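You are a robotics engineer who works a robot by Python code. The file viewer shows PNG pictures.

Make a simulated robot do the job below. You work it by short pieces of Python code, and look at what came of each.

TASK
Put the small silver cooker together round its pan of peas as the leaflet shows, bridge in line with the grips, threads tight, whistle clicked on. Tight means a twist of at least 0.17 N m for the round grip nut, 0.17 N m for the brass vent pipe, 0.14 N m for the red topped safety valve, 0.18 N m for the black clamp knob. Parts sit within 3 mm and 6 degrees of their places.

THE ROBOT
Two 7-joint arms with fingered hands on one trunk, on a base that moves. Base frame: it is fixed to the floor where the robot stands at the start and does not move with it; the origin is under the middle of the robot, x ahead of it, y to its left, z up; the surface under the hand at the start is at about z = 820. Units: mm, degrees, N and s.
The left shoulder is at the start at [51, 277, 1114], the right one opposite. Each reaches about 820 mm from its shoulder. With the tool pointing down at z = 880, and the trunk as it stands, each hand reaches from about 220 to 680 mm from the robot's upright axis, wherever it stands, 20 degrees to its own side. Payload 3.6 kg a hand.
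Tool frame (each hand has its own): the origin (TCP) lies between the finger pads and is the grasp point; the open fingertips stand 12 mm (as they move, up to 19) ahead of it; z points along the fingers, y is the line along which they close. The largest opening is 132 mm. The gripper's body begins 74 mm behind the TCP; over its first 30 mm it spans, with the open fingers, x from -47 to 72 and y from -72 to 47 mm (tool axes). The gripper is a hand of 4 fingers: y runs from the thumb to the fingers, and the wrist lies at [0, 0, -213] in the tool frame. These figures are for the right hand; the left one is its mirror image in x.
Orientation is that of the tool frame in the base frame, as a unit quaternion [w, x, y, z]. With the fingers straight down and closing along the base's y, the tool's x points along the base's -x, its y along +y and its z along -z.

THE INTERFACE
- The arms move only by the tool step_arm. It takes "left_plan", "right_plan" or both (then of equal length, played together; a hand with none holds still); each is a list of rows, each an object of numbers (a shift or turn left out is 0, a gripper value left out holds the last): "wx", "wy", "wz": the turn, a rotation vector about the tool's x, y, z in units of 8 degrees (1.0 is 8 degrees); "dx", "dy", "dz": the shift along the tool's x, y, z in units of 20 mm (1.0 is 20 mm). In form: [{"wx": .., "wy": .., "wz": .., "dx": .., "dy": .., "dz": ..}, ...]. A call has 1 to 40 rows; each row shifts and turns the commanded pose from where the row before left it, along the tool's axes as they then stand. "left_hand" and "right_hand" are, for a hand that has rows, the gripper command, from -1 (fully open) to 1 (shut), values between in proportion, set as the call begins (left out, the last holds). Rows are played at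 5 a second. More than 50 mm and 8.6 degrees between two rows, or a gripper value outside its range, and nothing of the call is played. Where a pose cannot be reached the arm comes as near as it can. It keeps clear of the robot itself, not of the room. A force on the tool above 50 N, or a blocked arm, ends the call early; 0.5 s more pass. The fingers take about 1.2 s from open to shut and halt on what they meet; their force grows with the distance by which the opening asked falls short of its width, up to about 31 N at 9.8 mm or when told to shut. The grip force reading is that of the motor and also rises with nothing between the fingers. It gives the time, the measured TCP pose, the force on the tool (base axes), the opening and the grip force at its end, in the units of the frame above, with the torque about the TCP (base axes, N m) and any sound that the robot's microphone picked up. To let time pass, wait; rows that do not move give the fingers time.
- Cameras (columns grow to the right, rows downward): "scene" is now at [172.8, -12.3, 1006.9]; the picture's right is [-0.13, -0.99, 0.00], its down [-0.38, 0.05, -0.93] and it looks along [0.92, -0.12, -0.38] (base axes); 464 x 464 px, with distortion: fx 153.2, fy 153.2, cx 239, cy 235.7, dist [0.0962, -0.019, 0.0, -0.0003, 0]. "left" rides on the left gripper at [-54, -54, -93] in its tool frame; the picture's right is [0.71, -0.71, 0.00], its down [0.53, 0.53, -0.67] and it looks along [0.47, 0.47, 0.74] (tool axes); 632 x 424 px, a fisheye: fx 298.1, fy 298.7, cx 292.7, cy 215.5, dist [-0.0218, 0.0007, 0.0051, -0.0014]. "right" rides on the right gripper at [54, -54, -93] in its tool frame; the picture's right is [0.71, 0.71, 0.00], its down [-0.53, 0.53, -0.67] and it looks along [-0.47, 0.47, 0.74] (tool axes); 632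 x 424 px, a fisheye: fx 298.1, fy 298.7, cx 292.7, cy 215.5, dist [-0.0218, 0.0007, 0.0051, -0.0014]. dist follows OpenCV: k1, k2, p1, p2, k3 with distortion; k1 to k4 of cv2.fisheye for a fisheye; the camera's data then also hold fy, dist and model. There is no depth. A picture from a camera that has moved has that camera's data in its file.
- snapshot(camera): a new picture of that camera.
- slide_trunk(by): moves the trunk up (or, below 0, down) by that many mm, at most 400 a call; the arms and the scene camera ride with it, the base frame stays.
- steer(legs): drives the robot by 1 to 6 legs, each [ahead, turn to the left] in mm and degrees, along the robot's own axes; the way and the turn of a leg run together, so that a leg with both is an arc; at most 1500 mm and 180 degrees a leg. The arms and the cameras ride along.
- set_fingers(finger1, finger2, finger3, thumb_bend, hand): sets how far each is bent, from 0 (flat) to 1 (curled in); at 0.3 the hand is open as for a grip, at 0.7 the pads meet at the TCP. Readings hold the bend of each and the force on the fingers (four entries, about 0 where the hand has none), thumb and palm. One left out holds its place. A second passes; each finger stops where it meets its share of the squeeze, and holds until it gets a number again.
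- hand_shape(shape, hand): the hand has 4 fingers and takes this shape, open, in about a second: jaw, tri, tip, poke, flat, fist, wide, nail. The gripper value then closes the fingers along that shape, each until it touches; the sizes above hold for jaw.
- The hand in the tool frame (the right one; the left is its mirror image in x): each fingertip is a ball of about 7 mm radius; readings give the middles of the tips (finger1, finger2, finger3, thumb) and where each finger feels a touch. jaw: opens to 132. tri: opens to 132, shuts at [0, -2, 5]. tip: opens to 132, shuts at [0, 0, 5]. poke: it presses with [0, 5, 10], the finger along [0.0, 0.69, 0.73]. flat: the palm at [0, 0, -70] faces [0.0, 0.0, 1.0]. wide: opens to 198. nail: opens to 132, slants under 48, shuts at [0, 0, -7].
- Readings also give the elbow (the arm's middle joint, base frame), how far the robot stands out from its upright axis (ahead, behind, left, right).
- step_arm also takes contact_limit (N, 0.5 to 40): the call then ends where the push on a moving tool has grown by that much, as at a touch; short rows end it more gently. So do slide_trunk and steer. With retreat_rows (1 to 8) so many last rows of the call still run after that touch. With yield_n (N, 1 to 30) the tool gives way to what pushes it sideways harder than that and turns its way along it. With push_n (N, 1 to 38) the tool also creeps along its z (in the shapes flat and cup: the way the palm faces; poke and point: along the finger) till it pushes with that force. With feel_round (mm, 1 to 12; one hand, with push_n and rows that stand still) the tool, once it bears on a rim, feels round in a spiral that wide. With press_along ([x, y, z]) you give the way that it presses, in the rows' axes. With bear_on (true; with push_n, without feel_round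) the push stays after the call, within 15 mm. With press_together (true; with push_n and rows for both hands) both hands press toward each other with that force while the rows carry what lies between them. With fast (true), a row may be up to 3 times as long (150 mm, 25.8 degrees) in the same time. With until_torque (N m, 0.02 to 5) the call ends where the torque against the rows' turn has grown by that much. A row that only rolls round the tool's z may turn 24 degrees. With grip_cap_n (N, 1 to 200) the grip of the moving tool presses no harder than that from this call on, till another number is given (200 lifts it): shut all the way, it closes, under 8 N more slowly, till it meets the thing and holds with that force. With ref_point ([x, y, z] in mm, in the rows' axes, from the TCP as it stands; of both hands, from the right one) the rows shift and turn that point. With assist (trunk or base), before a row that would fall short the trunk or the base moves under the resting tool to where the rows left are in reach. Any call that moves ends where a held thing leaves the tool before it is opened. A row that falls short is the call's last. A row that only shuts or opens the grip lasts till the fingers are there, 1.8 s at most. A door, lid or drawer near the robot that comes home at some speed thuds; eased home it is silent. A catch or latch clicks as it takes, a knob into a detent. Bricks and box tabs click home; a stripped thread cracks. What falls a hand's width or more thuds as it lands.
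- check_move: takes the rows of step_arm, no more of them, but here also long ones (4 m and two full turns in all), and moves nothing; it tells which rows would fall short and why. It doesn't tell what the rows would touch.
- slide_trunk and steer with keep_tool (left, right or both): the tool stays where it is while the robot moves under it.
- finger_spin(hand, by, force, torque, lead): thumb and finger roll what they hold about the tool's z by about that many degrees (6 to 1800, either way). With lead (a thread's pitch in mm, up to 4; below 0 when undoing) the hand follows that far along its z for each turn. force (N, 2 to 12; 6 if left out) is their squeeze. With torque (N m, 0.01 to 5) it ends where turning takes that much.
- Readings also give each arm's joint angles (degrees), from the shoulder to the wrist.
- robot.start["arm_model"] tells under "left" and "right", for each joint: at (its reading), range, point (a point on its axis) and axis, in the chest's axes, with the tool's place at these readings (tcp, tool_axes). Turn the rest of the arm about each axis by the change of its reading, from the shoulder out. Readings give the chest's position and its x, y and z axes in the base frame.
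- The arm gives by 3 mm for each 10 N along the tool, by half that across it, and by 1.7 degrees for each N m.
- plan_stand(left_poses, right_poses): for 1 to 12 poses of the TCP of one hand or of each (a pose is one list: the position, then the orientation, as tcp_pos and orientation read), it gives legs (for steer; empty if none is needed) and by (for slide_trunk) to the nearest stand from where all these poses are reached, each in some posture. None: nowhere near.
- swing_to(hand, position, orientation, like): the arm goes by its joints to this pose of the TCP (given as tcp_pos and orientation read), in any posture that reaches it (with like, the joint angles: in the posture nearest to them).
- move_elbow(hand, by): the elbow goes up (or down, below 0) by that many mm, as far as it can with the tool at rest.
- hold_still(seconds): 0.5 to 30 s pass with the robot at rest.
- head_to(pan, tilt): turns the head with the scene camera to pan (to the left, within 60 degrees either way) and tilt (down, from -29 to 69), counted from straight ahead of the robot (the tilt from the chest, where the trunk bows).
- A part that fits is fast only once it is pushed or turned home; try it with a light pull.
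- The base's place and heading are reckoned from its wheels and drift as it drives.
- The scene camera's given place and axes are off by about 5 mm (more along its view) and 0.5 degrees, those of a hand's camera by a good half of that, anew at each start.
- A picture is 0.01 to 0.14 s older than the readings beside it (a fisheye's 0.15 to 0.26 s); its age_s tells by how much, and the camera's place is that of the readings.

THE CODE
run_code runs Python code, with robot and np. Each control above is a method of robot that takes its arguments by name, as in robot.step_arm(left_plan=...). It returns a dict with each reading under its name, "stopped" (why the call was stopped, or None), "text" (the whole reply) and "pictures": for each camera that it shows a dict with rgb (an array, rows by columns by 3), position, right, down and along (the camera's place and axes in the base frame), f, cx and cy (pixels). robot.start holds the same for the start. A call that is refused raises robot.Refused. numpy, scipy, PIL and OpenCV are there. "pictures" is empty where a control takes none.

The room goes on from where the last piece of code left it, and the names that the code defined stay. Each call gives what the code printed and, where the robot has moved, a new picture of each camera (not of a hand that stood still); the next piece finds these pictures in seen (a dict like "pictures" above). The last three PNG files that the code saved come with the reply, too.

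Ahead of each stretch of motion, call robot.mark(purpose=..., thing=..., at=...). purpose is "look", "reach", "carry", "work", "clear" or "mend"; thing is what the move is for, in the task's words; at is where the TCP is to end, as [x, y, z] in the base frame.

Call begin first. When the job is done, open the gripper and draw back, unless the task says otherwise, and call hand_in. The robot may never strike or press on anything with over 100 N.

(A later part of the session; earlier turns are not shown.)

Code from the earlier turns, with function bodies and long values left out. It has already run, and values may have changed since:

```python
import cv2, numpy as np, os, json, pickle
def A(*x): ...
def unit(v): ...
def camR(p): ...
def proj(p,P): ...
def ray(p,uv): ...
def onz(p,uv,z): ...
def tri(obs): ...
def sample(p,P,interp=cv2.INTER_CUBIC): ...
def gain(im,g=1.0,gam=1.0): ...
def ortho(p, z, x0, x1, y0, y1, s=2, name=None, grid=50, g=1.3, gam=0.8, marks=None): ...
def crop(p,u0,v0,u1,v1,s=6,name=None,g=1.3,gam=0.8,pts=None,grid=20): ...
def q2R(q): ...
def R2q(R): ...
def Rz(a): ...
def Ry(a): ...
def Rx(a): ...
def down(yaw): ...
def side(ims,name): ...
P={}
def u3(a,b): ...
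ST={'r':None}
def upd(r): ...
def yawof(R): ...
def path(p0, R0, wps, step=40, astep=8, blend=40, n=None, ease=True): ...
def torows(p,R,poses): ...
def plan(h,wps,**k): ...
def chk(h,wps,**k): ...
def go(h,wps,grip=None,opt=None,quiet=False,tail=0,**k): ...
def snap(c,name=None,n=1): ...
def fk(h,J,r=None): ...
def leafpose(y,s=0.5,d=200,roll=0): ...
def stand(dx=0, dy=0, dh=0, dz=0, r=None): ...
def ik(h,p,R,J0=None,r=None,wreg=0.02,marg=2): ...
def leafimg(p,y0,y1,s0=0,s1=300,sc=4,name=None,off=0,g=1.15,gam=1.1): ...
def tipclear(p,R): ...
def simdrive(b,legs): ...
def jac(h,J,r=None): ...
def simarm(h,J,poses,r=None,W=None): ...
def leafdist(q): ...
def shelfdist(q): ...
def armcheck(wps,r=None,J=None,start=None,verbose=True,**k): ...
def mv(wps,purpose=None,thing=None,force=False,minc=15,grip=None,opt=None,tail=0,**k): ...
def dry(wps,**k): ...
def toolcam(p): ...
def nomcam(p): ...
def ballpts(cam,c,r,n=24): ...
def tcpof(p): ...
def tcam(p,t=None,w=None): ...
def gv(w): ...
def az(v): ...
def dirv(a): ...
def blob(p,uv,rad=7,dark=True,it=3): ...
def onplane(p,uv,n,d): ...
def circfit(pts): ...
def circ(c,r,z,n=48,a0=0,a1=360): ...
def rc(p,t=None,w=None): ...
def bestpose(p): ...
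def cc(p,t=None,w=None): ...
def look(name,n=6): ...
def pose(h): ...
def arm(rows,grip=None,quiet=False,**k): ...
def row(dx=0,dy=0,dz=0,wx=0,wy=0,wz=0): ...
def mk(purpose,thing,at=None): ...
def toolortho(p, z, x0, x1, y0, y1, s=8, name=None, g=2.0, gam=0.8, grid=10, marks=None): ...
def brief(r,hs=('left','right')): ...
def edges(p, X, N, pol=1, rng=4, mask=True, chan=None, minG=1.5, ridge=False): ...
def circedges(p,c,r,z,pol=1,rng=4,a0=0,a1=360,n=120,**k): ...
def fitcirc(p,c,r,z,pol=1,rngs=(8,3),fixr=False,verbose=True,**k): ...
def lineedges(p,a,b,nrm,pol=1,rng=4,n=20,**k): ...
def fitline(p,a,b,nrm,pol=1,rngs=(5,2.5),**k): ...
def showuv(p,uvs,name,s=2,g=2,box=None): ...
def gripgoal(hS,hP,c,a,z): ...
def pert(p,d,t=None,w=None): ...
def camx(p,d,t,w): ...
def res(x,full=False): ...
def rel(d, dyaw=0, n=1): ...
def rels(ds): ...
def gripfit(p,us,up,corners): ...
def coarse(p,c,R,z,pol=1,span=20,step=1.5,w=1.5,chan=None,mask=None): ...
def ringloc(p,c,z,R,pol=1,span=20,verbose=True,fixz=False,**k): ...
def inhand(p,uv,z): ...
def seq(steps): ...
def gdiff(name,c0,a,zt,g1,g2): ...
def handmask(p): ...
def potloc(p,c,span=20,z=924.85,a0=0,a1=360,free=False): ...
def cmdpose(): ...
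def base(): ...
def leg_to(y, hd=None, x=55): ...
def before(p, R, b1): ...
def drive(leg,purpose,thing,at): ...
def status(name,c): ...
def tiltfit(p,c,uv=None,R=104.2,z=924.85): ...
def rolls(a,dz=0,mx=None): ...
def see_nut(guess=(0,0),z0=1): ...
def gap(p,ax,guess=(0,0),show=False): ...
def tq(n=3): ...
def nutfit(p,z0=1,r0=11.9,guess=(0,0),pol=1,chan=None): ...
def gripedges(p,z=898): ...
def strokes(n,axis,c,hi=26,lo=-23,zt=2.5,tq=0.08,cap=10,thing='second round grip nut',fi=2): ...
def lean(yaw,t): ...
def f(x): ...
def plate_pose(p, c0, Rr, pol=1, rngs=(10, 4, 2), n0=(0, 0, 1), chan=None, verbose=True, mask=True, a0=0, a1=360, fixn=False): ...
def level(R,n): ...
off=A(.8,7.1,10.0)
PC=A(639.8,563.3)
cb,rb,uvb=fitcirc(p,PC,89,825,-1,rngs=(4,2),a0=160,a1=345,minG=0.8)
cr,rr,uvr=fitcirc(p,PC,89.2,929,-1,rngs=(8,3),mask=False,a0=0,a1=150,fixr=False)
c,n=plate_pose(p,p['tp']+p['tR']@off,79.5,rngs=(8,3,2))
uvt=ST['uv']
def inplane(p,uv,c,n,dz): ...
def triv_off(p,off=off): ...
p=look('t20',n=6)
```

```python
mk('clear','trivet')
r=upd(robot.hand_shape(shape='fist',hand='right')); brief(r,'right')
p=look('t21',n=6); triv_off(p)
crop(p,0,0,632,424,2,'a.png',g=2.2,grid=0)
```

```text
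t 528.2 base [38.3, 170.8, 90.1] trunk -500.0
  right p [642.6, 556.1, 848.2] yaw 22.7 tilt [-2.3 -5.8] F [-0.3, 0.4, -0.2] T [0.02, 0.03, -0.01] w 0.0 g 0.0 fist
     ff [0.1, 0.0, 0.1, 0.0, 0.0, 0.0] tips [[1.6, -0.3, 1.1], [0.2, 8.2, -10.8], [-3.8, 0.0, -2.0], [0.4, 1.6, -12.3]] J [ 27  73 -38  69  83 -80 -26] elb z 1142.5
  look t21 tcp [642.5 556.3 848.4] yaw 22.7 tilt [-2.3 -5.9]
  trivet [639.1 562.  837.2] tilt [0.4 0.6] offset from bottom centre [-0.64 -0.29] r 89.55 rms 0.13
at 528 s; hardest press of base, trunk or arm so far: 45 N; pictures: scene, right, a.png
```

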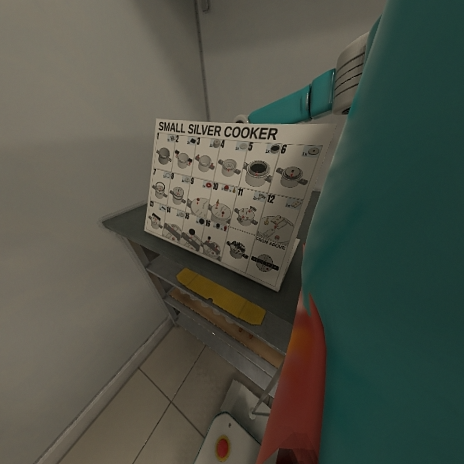

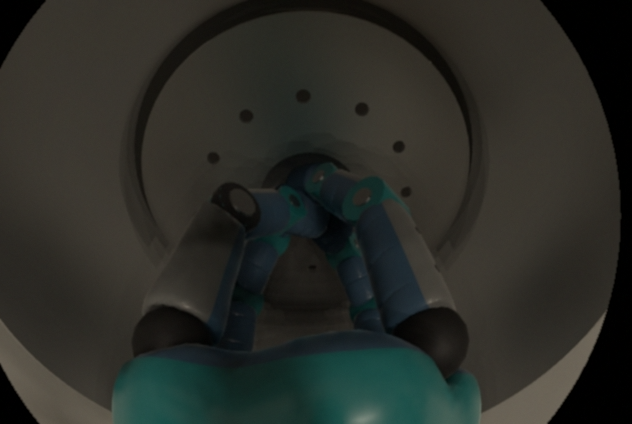

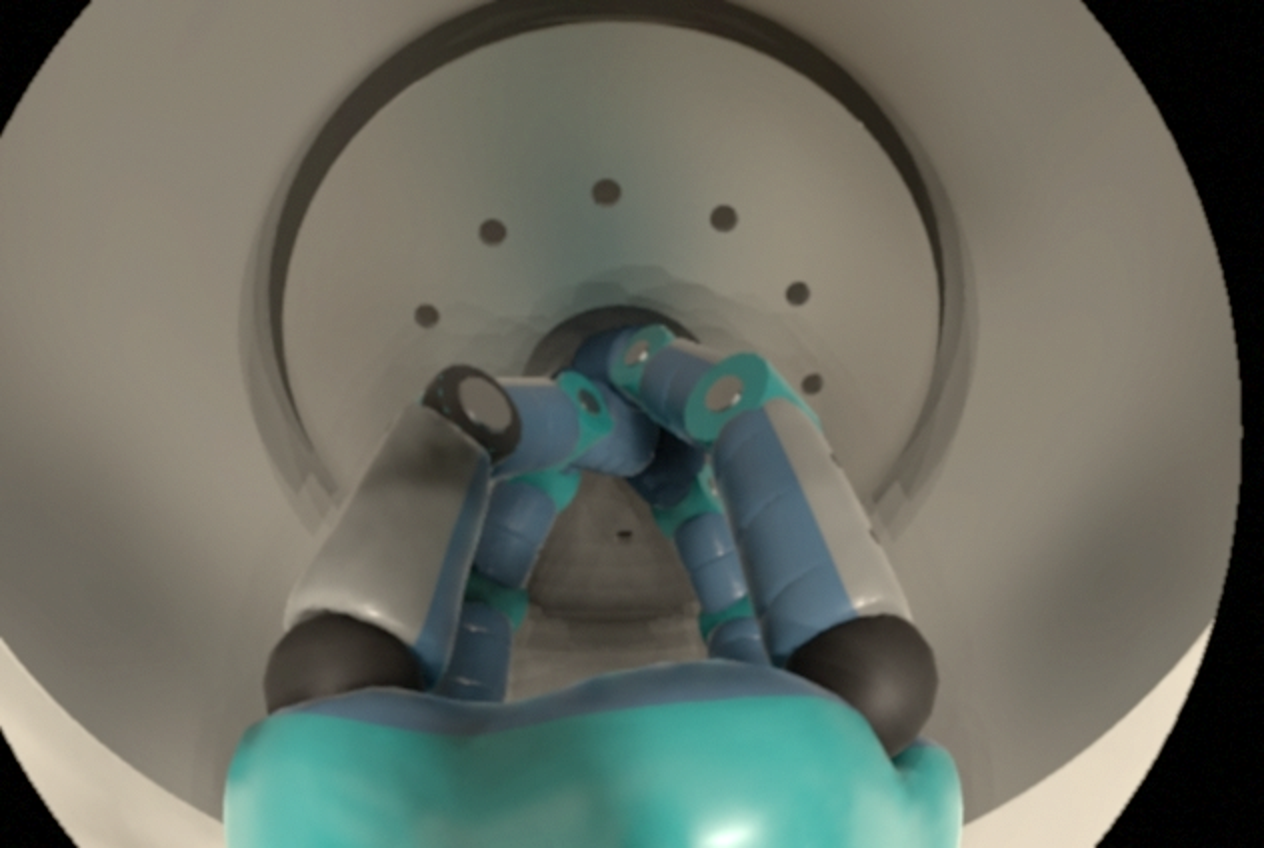

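```python
p0,R0=pose('right')
r=mv([(A(p0[0],p0[1],950),None),(A(665,505,1005),down(20))],'clear','trivet',step=30,blend=25,minc=10)
p=look('pot7',n=6); pc=potloc(p,PC,span=0)
c,r_,uv=fitcirc(p,pc[:2],21.5,pc[2]-87.2,0,rngs=(5,2))
c,r_,uv2=fitcirc(p,pc[:2],79.5,pc[2]-87.2,1,rngs=(4,2),a0=-20,a1=150)
showuv(p,[ST['uv'],uv,uv2],'a.png',g=2)
```

```text
clear: shelf 143 leaflet arm 26 hand 87 | elbow z 1152..1284 end [ 628.  226. 1285.] J [ 12. 102. -26.  91. 103. -75. -22.] err 0.0
t 528.9 base [38.3, 170.8, 90.1] trunk -500.0
  right p [642.7, 557.7, 847.4] yaw 22.7 tilt [-2.3 -5.8] F [0.4, -0.8, -0.1] T [0.03, -0.02, 0.0] w 0.0 g 0.1 fist
     ff [0.0, 0.0, 0.0, 0.1, 0.0, 0.0] tips [[2.2, 0.4, -9.4], [-0.2, 8.4, -16.8], [-4.9, 0.7, -9.2], [-0.3, 1.1, -18.8]] J [ 27  72 -38  69  83 -80 -26] elb z 1146.0
  >> stopped in row 1 (right hand): the held thing left the tool; the commanded pose is now the measured one
  look pot7 tcp [642.3 557.1 847.5] yaw 22.7 tilt [-2.4 -5.9]
  pot centre [639.8 563.3] free fit [0. 0. 0.] n 0 rms nan
  circle [638.91 562.29] r 21.67 z 837.65 n 28 inl 28 med 0.02
  circle [638.17 561.01] r 79.01 z 837.65 n 11 inl 11 med 0.09
at 529 s; hardest press of base, trunk or arm so far: 45 N; pictures: scene, a.png
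```

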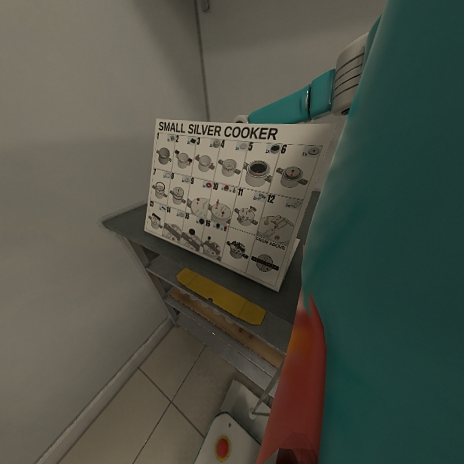

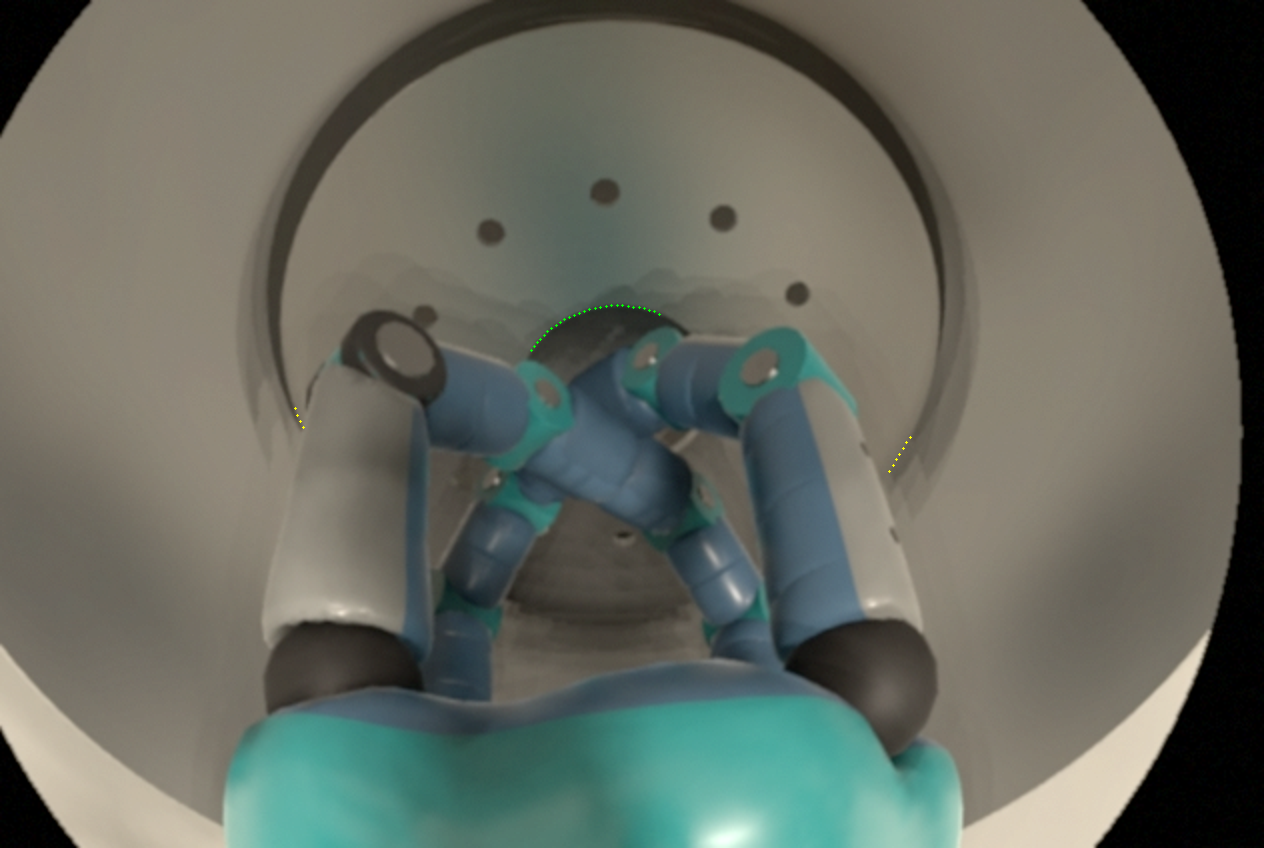

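```python
p0,R0=pose('right')
r=mv([(A(p0[0],p0[1],950),None),(A(665,505,1005),down(20))],'clear','trivet',step=30,blend=25,minc=10)
p=look('pot7',n=6)
if p['tp'][2]>950:
    pc=potloc(p,PC,span=0)
    c,r_,uv=fitcirc(p,pc[:2],21.5,pc[2]-87.2,0,rngs=(5,2))
    c,r_,uv2=fitcirc(p,pc[:2],79.5,pc[2]-87.2,1,rngs=(4,2),a0=-20,a1=150)
    showuv(p,[ST['uv'],uv,uv2],'a.png',g=2)
```

```text
clear: shelf 143 leaflet arm 25 hand 87 | elbow z 1151..1284 end [ 628.  226. 1285.] J [ 11. 103. -25.  91. 103. -75. -22.] err 0.0
t 530.8 base [38.3, 170.9, 90.1] trunk -500.0
  right p [666.7, 506.6, 1004.4] yaw 19.8 tilt [ 0.  -0.1] F [0.2, 1.0, -1.3] T [-0.02, 0.0, -0.01] w 0.0 g 0.1 fist
     ff [0.0, 0.0, 0.0, 0.0, 0.1, 0.0] tips [[1.0, 0.2, -9.5], [0.0, 7.6, -17.7], [-4.7, -0.1, -10.3], [0.2, 1.7, -20.3]] J [ 11 102 -24  90 102 -76 -22] elb z 1281.0
  look pot7 tcp [ 666.6  506.3 1004.4] yaw 19.9 tilt [-0.  -0.2]
  pot centre [639.35 560.69] free fit [639.64 561.4  104.85] n 62 rms 0.19
  circle [639.22 560.98] r 21.31 z 837.65 n 120 inl 119 med 0.19
  circle [639.35 560.38] r 80.05 z 837.65 n 48 inl 46 med 0.12
at 531 s; hardest press of base, trunk or arm so far: 45 N; pictures: scene, right, a.png
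```

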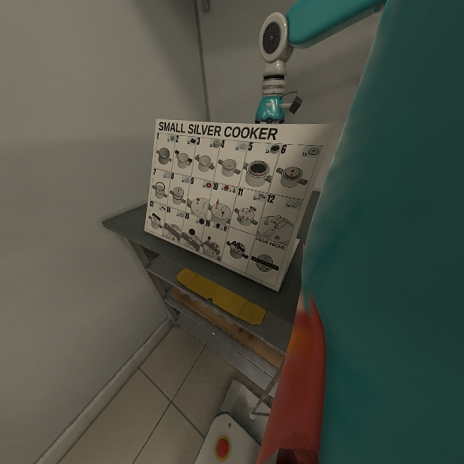

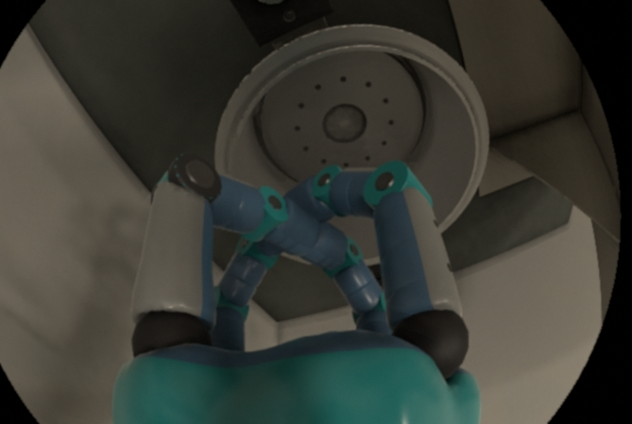

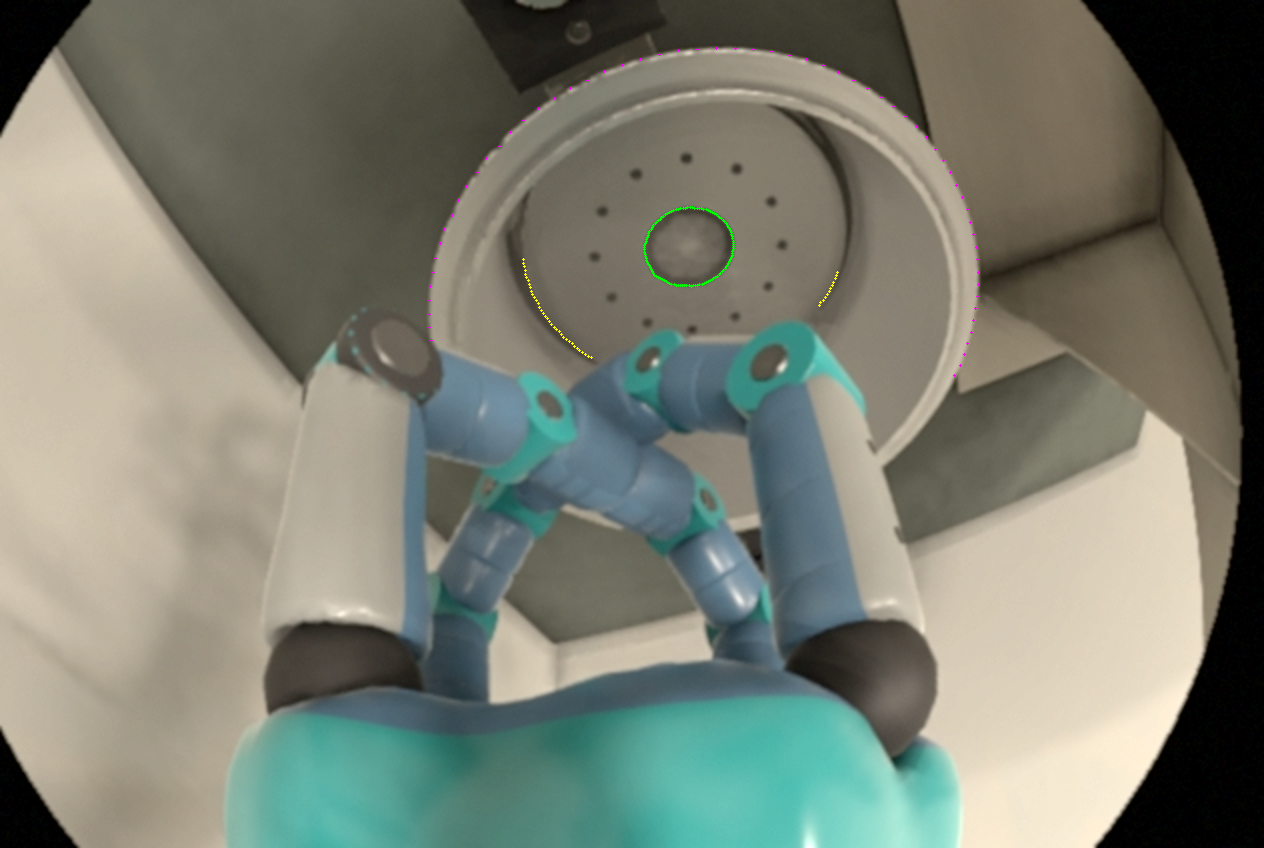

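```python
PC=A(639.4,560.8)
p0=cc(P['t0']); p1=cc(P['t1'])
GRN=(0.5,-1,0.5)   # low where green
for z in (874,878,882,886):
    print(z)
    for k,p in (('t0',p0),('t1',p1),('t3',cc(P['t3'])),('t14',cc(P['t14']))):
        try:
            c,r_,uv=fitcirc(p,(680,-291),69,z,-1,rngs=(7,3,2),chan=(0.2,-0.6,1.0),minG=1.0)
        except Exception as e: print(k,e)
c,r_,uv0=fitcirc(p0,(680,-291),69,882,-1,rngs=(7,3,2),chan=(0.2,-0.6,1.0),minG=1.0)
c,r_,uv1=fitcirc(p1,(680,-291),69,882,-1,rngs=(7,3,2),chan=(0.2,-0.6,1.0),minG=1.0)
showuv(p0,[uv0],'a.png',s=4,g=1.5,box=(90,0,340,200)); showuv(p1,[uv1],'b.png',s=5,g=1.5,box=(0,170,190,370))
cam=tcam(P['lf1'])
for nm,uv,n,d in (('f1 DIP',(888/2-.25,182/2-.25),(0,1,0),-7.5),('f1 PIP',(908/2-.25,312/2-.25),(0,1,0),-9),('th DIP',(283/2-.25,184/2-.25),(1,0,0),7.5),('th PIP',(258/2-.25,313/2-.25),(1,0,0),9)):
    print(nm,P['lf1']['st']['right_width'],onplane(cam,A(uv),n,d))
```

```text
874
  circle [ 684.89 -288.87] r 70.11 z 874 n 78 inl 75 med 0.06
  circle [ 697.72 -285.37] r 72.05 z 874 n 77 inl 76 med 0.09
  circle [ 697.47 -285.31] r 72.09 z 874 n 79 inl 79 med 0.11
  circle [ 701.04 -285.5 ] r 72.46 z 874 n 43 inl 43 med 0.21
878
  circle [ 683.16 -289.49] r 68.88 z 878 n 78 inl 75 med 0.06
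  circle [ 687.78 -288.8 ] r 69.45 z 878 n 77 inl 76 med 0.08
  circle [ 687.56 -288.74] r 69.49 z 878 n 79 inl 79 med 0.11
  circle [ 689.  -289.7] r 69.34 z 878 n 43 inl 43 med 0.21
882
  circle [ 681.43 -290.1 ] r 67.64 z 882 n 78 inl 75 med 0.06
  circle [ 677.83 -292.23] r 66.85 z 882 n 77 inl 76 med 0.08
  circle [ 677.65 -292.17] r 66.89 z 882 n 79 inl 79 med 0.10
  circle [ 676.97 -293.91] r 66.21 z 882 n 43 inl 43 med 0.20
886
  circle [ 679.69 -290.72] r 66.41 z 886 n 78 inl 75 med 0.06
  circle [ 667.89 -295.66] r 64.24 z 886 n 77 inl 77 med 0.08
  circle [ 667.75 -295.59] r 64.29 z 886 n 79 inl 79 med 0.10
  circle [ 664.94 -298.12] r 63.09 z 886 n 43 inl 43 med 0.18
  circle [ 681.43 -290.1 ] r 67.64 z 882 n 78 inl 75 med 0.06
  circle [ 677.83 -292.23] r 66.85 z 882 n 77 inl 76 med 0.08
f1 DIP 131.9 [ 70.41  -7.5  -12.56]
f1 PIP 131.9 [ 58.77  -9.   -41.14]
th DIP 131.9 [  7.5  -71.92 -17.09]
th PIP 131.9 [  9.   -61.58 -44.58]
at 531 s; hardest press of base, trunk or arm so far: 45 N; pictures: a.png, b.png
```

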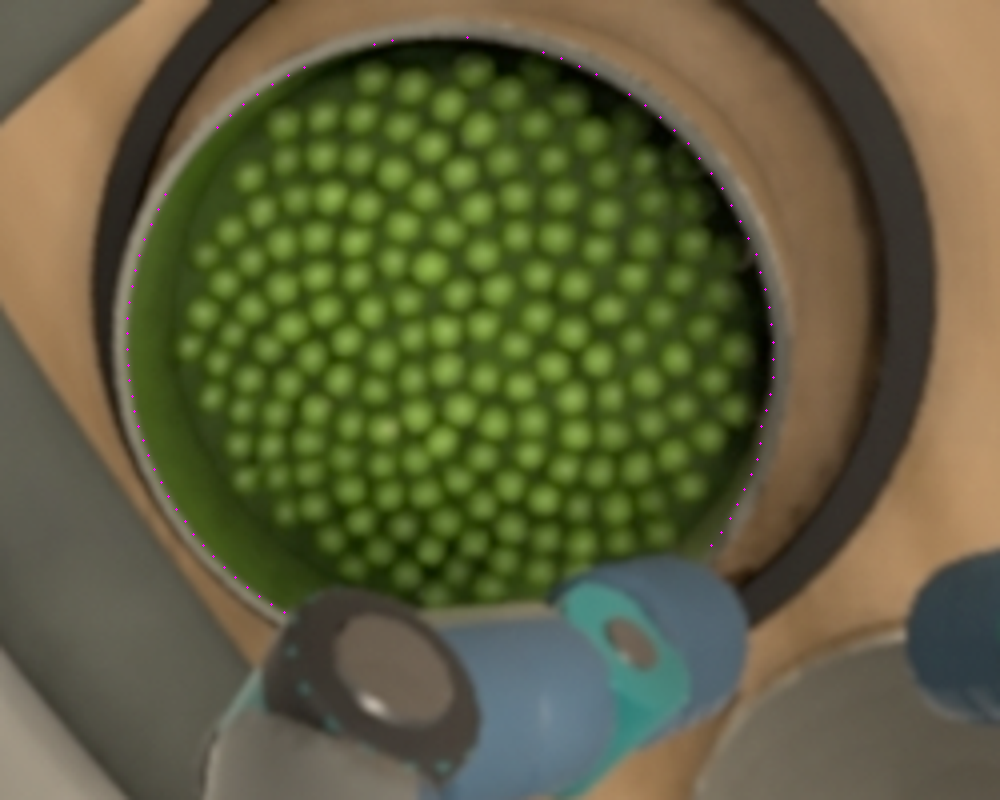

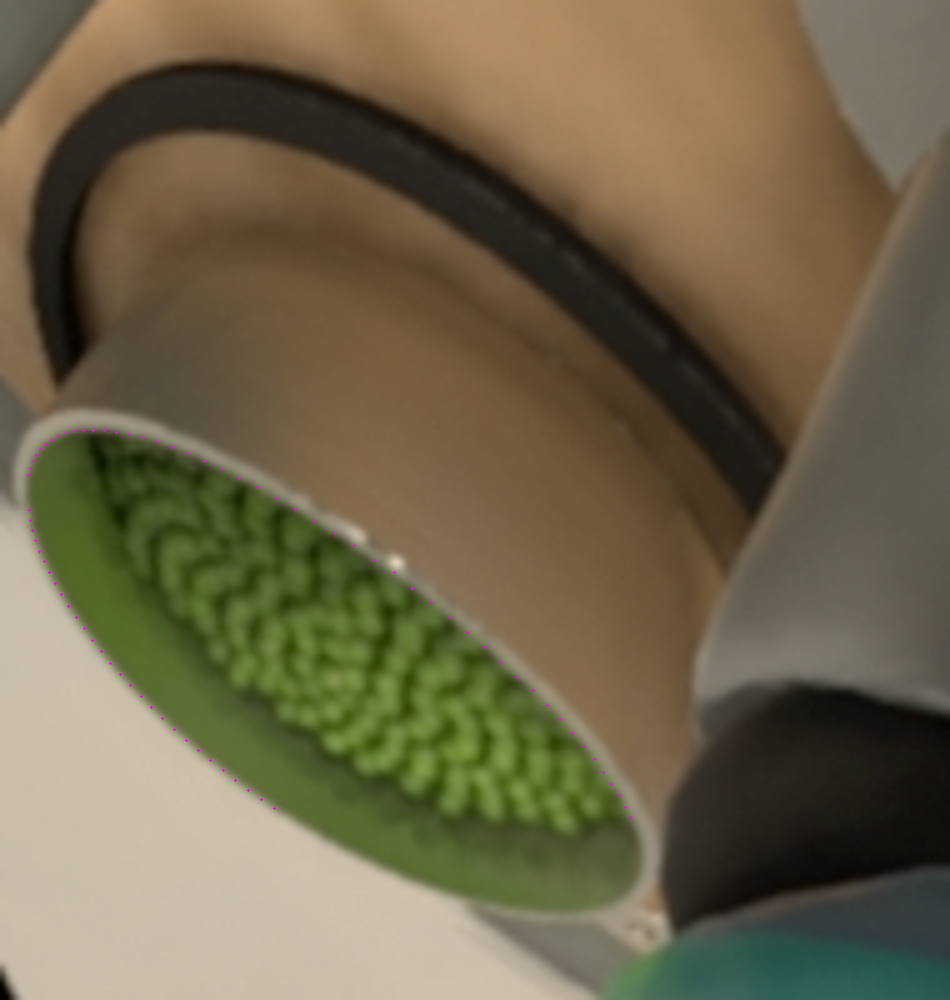

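```python
r=drive([-795.,-1.5],'reach','pan of peas',[682,-290,877])
r=upd(robot.hand_shape(shape='jaw',hand='right')); brief(r,'right')
p=look('pn0')
PANCH=(0.2,-0.6,1.0)
c=coarse(p,(680,-290),68.2,880,-1,25,chan=PANCH); print(c)
c,r_,uv=fitcirc(p,c,68.2,880,-1,rngs=(5,3,2),chan=PANCH,minG=1.0)
showuv(p,[uv],'a.png',g=1.4)
```

```text
t 535.7 base [29.9, -635.1, 88.4] trunk -500.0
  right p [663.6, -309.2, 1004.5] yaw 18.4 tilt [ 0.  -0.2] F [0.4, 0.1, -0.6] T [0.01, 0.0, 0.0] w 0.0 g 0.0 fist
     ff [0.0, 0.0, 0.1, 0.1, 0.1, 0.1] tips [[1.0, 0.2, -9.5], [0.0, 7.6, -17.7], [-4.7, -0.1, -10.3], [0.2, 1.7, -20.3]] J [ 11 102 -24  90 102 -76 -22] elb z 1286.1
t 536.6 base [29.9, -635.0, 88.4] trunk -500.0
  right p [663.6, -309.2, 1004.4] yaw 18.4 tilt [-0.1 -0.2] F [-0.1, 1.0, -0.6] T [0.0, 0.02, 0.01] w 123.3 g 0.1 jaw
     ff [0.0, 0.0, 0.0, 0.1, 0.0, 0.0] tips [[62.3, 0.4, 9.1], [0.0, 59.1, 8.5], [-60.3, -0.8, 8.8], [0.3, -68.6, 7.3]] J [ 11 102 -24  90 102 -76 -22] elb z 1286.1
  look pn0 tcp [ 663.5 -308.8 1004.8] yaw 18.5 tilt [-0.1 -0.2]
[ 686.5 -303. ]
  circle [ 686.98 -302.5 ] r 68.51 z 880 n 101 inl 101 med 0.10
at 537 s; hardest press of base, trunk or arm so far: 45 N; pictures: scene, right, left, a.png
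```

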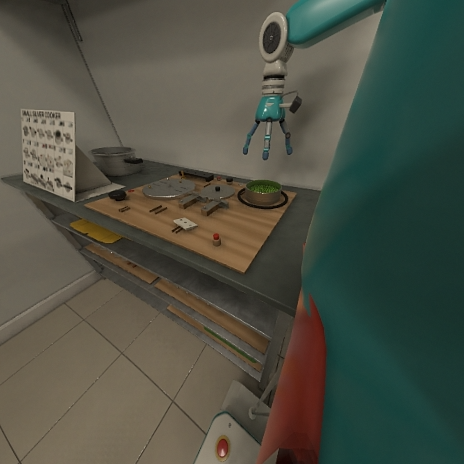

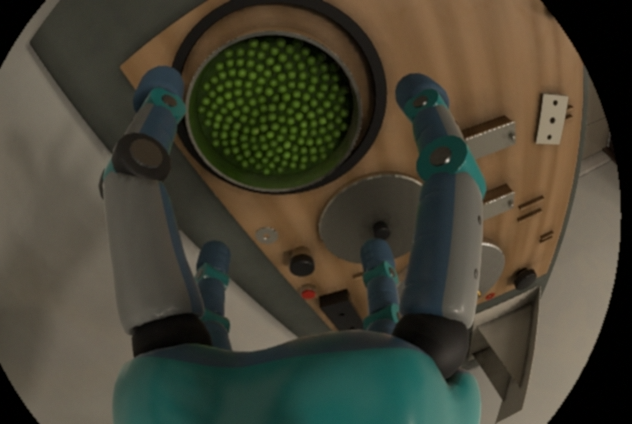

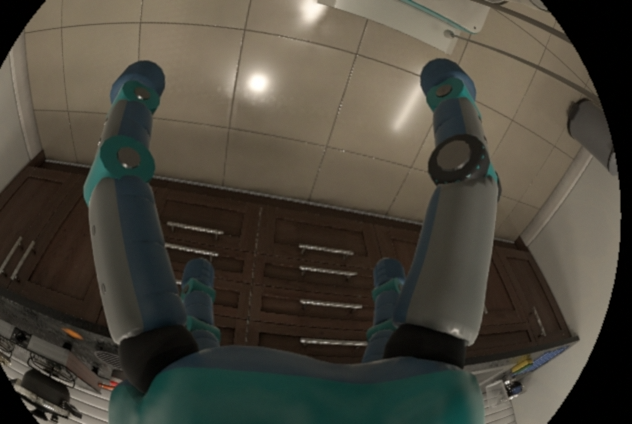

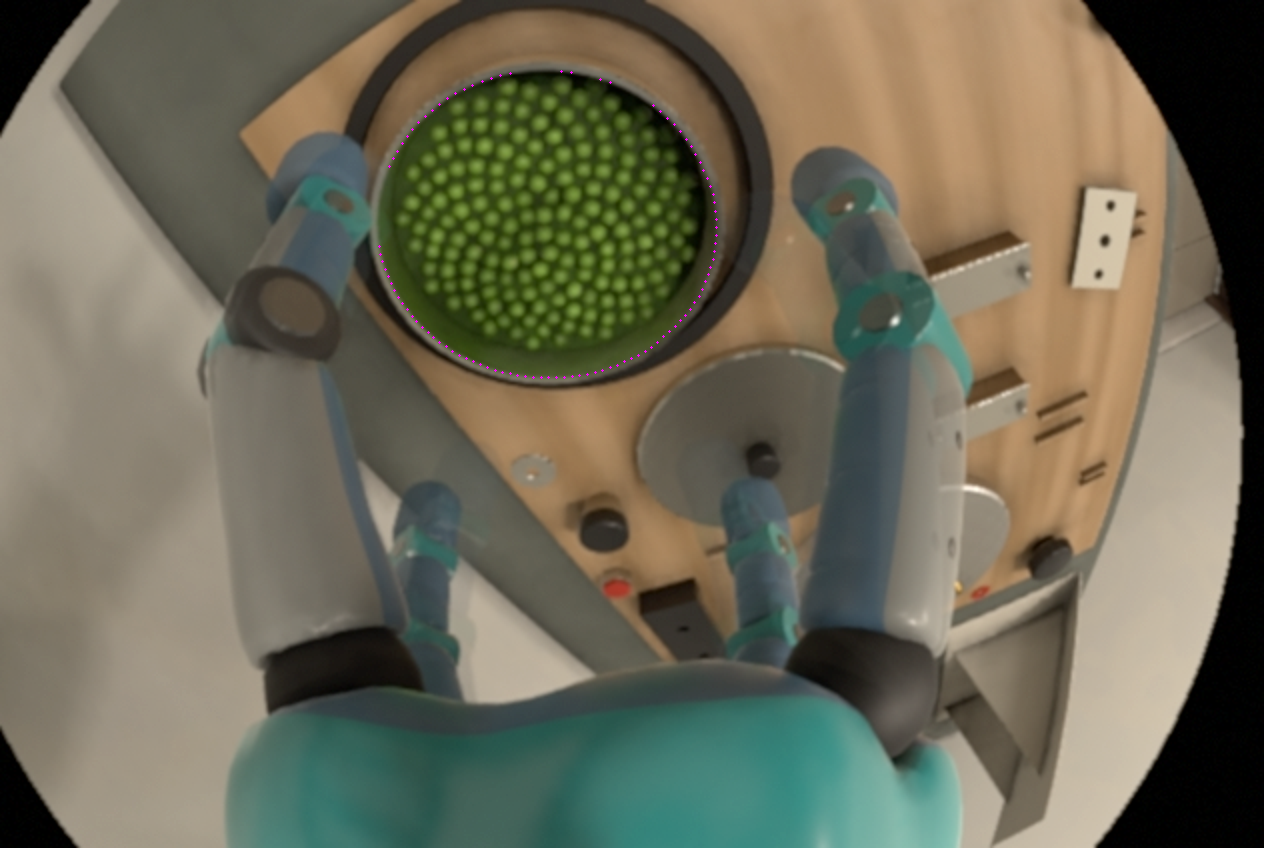

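```python
p=cc(P['pn0']); PN=c.copy()
for z in (850,855,860,865): 
    X=onz(p,A([[545/2,352/2],[440/2,320/2],[395/2,240/2],[650/2,325/2]]),z); print(z,np.hypot(X[:,0]-PN[0],X[:,1]-PN[1]))
R0=down(20)
r=mv([(A(PN[0],PN[1],950),R0),(A(PN[0],PN[1],900),R0)],'reach','pan of peas',grip=gv(98),step=30)
p=look('pn1'); c,n=plate_pose(p,(PN[0],PN[1],880),68.3,pol=-1,chan=PANCH,rngs=(8,3,2))
showuv(p,[ST['uv']],'a.png',g=1.4)
```

```text
850 [74.92 77.8  72.24 76.09]
855 [71.54 74.71 70.24 73.35]
860 [68.16 71.64 68.29 70.63]
865 [64.78 68.59 66.39 67.95]
clear: shelf 160 leaflet arm 556 hand 543 | elbow z 1201..1267 end [ 622. -570. 1201.] J [ 13.  87. -30.  79.  91. -72. -28.] err 0.0
t 538.3 base [29.9, -635.0, 88.4] trunk -500.0
  right p [687.9, -302.5, 899.2] yaw 19.9 tilt [-0.   0.2] F [-0.7, 1.1, 0.1] T [0.02, -0.01, 0.01] w 95.3 g 0.0 jaw
     ff [0.0, 0.1, 0.0, 0.1, 0.0, 0.1] tips [[54.8, -0.5, 5.8], [-0.4, 54.5, 5.4], [-55.0, 0.2, 4.9], [-0.4, -55.0, 4.7]] J [ 13  87 -30  80  91 -72 -28] elb z 1204.0
  look pn1 tcp [ 687.7 -302.6  898.6] yaw 19.9 tilt [-0.1  0.3]
  disc centre [ 685.9  -302.61  877.78] tilt [0.1 0.2] n 62 med 0.04 | in tool [ 1.71  0.53 20.86]
at 538 s; hardest press of base, trunk or arm so far: 45 N; pictures: scene, right, a.png
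```

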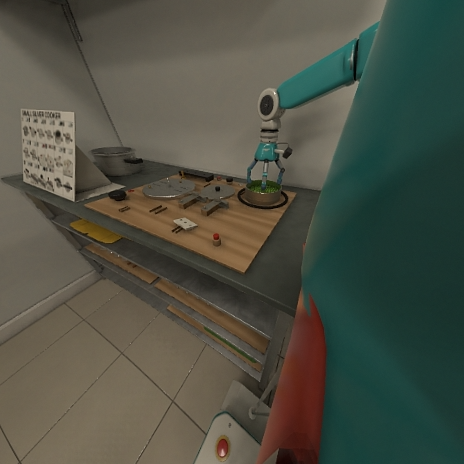

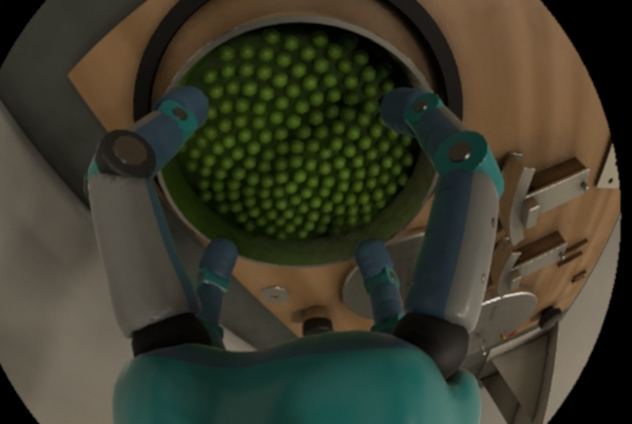

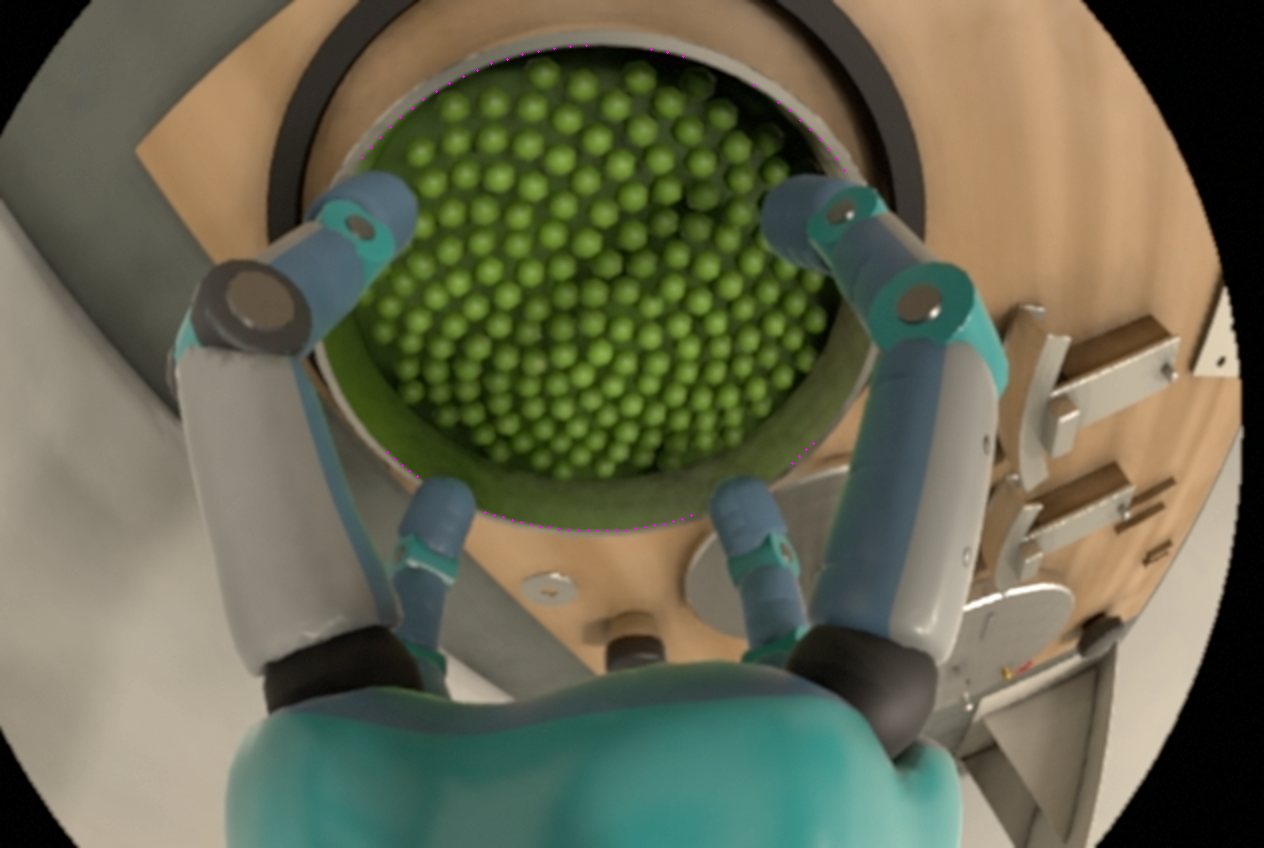

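```python
p0,R0=pose('right'); d=c-p0
mk('reach','pan of peas',p0+A(d[0],d[1],-22))
r=arm(seq([(d[0]*.7,d[1]*.7,-8),(0,0,-8),(0,0,-4),(0,0,-2)]),contact_limit=3)
p=look('pn2',n=3); c,n=plate_pose(p,c,68.3,pol=-1,chan=PANCH,rngs=(8,3,2))
mk('work','pan of peas')
r=arm([row()],grip=gv(114))
r=upd(robot.hold_still(seconds=0.5)); brief(r,'right')
p=look('pn3',n=3); c,n=plate_pose(p,c,68.3,pol=-1,chan=PANCH,rngs=(8,3,2))
showuv(p,[ST['uv']],'a.png',g=1.4)
```

```text
t 539.8 base [29.9, -635.0, 88.4] trunk -500.0
  right p [686.8, -302.0, 876.4] yaw 19.9 tilt [-0.   0.2] F [-0.3, 0.0, 0.2] T [0.0, -0.03, -0.04] w 96.1 g 0.0 jaw
     ff [0.0, 0.0, 0.0, 0.0, 0.0, 0.1] tips [[56.1, -0.2, 5.2], [0.2, 56.2, 5.2], [-55.0, 0.2, 4.9], [-0.4, -55.0, 4.7]] J [ 13  85 -31  78  89 -70 -28] elb z 1188.4
  look pn2 tcp [ 686.1 -302.8  876.2] yaw 19.9 tilt [-0.   0.2]
  disc centre [ 686.13 -302.69  879.64] tilt [0.3 0.4] n 41 med 0.04 | in tool [-0.07  0.12 -3.44]
t 541.1 base [29.9, -635.0, 88.4] trunk -500.0
  right p [687.1, -301.6, 876.8] yaw 19.9 tilt [0.1 0.2] F [2.1, 1.2, 1.1] T [-0.02, -0.06, 0.02] w 113.2 g 0.1 jaw
     ff [2.7, 1.0, 1.1, 0.0, 2.2, 0.0] tips [[62.2, -0.2, 6.0], [-0.1, 62.5, 6.8], [-62.8, 0.8, 5.9], [-0.3, -62.7, 6.4]] J [ 13  85 -31  78  89 -70 -28] elb z 1187.5
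  >> left_mean force: [0.45, -0.21, 0.42]
  >> right_mean force: [0.87, 0.7, 0.66]
  >> right_touch: [[69.4, 0.7, -2.8], [-0.5, 69.8, -2.4], [-70.9, -1.1, -3.1], [4.5, -69.0, 5.1]]
t 541.6 base [29.9, -635.0, 88.4] trunk -500.0
  right p [687.0, -301.7, 876.7] yaw 19.9 tilt [-0.   0.2] F [0.6, 2.2, 0.6] T [0.01, 0.04, 0.03] w 113.0 g 0.0 jaw
     ff [4.1, 1.5, 1.9, 0.1, 2.6, 0.1] tips [[62.2, -0.2, 6.0], [-0.4, 62.9, 4.0], [-62.8, 0.8, 5.9], [-0.3, -62.7, 6.4]] J [ 13  85 -31  78  89 -70 -28] elb z 1187.5
  >> left_mean force: [0.13, 0.61, 0.09]
  >> right_mean force: [1.66, 1.5, 0.7]
  >> right_touch: [[69.6, 1.0, -3.1], [-0.1, 69.4, -3.2], [-70.5, -1.0, -3.1], [3.9, -68.4, 4.6]]
  look pn3 tcp [ 686.2 -302.4  876.5] yaw 20.0 tilt [-0.   0.2]
  disc centre [ 686.01 -303.59  880.62] tilt [0.4 0.4] n 40 med 0.05 | in tool [ 0.56 -1.05 -4.1 ]
at 542 s; hardest press of base, trunk or arm so far: 45 N; pictures: scene, right, a.png
```

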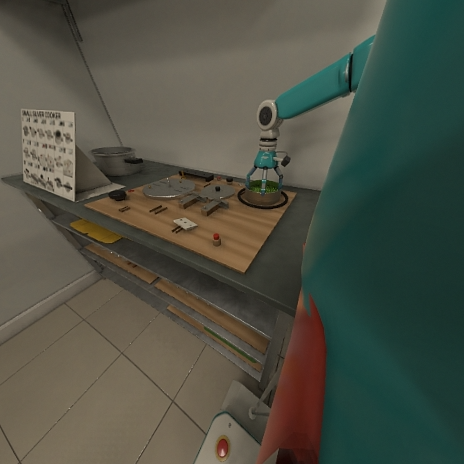

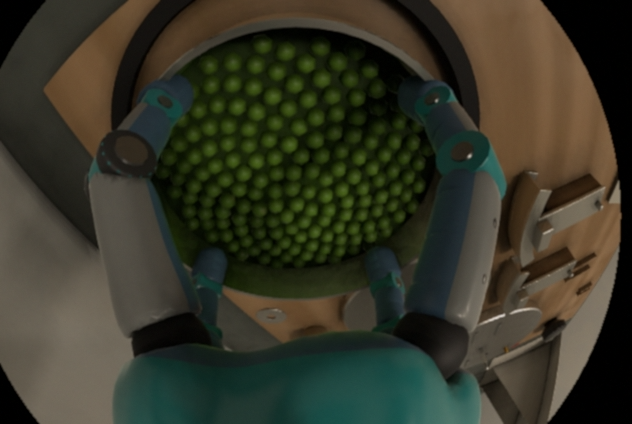

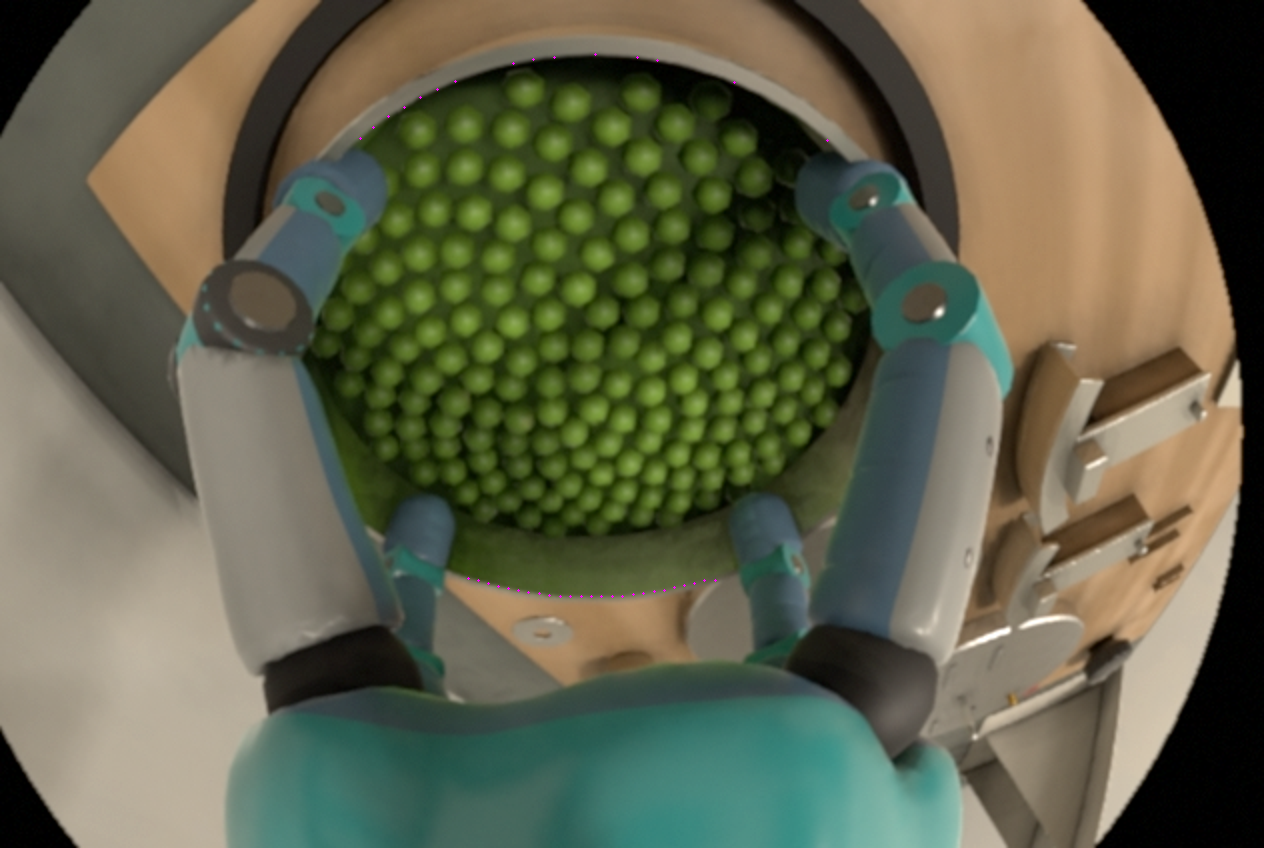

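```python
mk('work','pan of peas')
r=arm([row()],grip=gv(118.5))
ff=r['right_finger forces']
if min(ff[0],ff[1],ff[2],ff[4])>3.0:
    mk('carry','pan of peas',pose('right')[0]+A(0,0,16))
    r=arm(seq([(0,0,2),(0,0,3),(0,0,5),(0,0,6),(0,0,0),(0,0,0),(0,0,0)]))
    p=look('pn4',n=3); c,n=plate_pose(p,p['tp']+A(0,0,3),68.3,pol=-1,chan=PANCH,rngs=(8,3,2))
    showuv(p,[ST['uv']],'a.png',g=1.4)
```

```text
t 542.5 base [29.9, -635.0, 88.4] trunk -500.0
  right p [686.6, -301.7, 877.6] yaw 19.9 tilt [0.1 0.4] F [0.4, 1.2, 0.8] T [0.03, -0.05, 0.05] w 116.2 g 0.1 jaw
     ff [7.2, 5.8, 4.8, 0.0, 8.5, 0.0] tips [[62.2, -0.2, 6.0], [0.0, 62.6, 5.9], [-62.8, 0.8, 5.9], [-0.3, -62.7, 6.4]] J [ 13  85 -30  78  89 -70 -28] elb z 1189.7
  >> left_mean force: [0.0, -0.15, -0.19]
  >> right_mean force: [1.19, 0.75, 1.1]
  >> right_touch: [[70.2, 0.4, -3.3], [-0.4, 70.4, 1.5], [-69.5, -1.0, -2.2], [4.7, -69.4, 5.4]]
t 544.4 base [29.9, -635.0, 88.4] trunk -500.0
  right p [686.4, -300.4, 891.2] yaw 19.9 tilt [-0.   0.2] F [-0.6, -0.5, -3.5] T [0.01, -0.01, -0.04] w 115.0 g 0.0 jaw
     ff [13.1, 10.6, 10.2, 0.0, 9.6, 0.0] tips [[63.1, -0.7, 5.6], [0.0, 62.6, 5.9], [-62.8, 0.8, 5.9], [-0.3, -62.7, 6.4]] J [ 13  86 -30  79  90 -71 -27] elb z 1196.5
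  >> left_mean force: [-0.12, -0.03, 0.27]
  >> right_mean force: [0.24, -0.27, -4.08]
  >> right_touch: [[71.0, 1.1, -2.6], [-0.7, 70.1, 2.9], [-70.3, -0.4, 3.6], [-0.3, -70.8, 3.9]]
  look pn4 tcp [ 686.1 -301.2  890.6] yaw 19.9 tilt [-0.   0.2]
  disc centre [ 685.57 -302.97  894.25] tilt [1.  1.5] n 42 med 0.05 | in tool [ 1.12 -1.46 -3.64]
at 544 s; hardest press of base, trunk or arm so far: 45 N; pictures: scene, right, a.png
```

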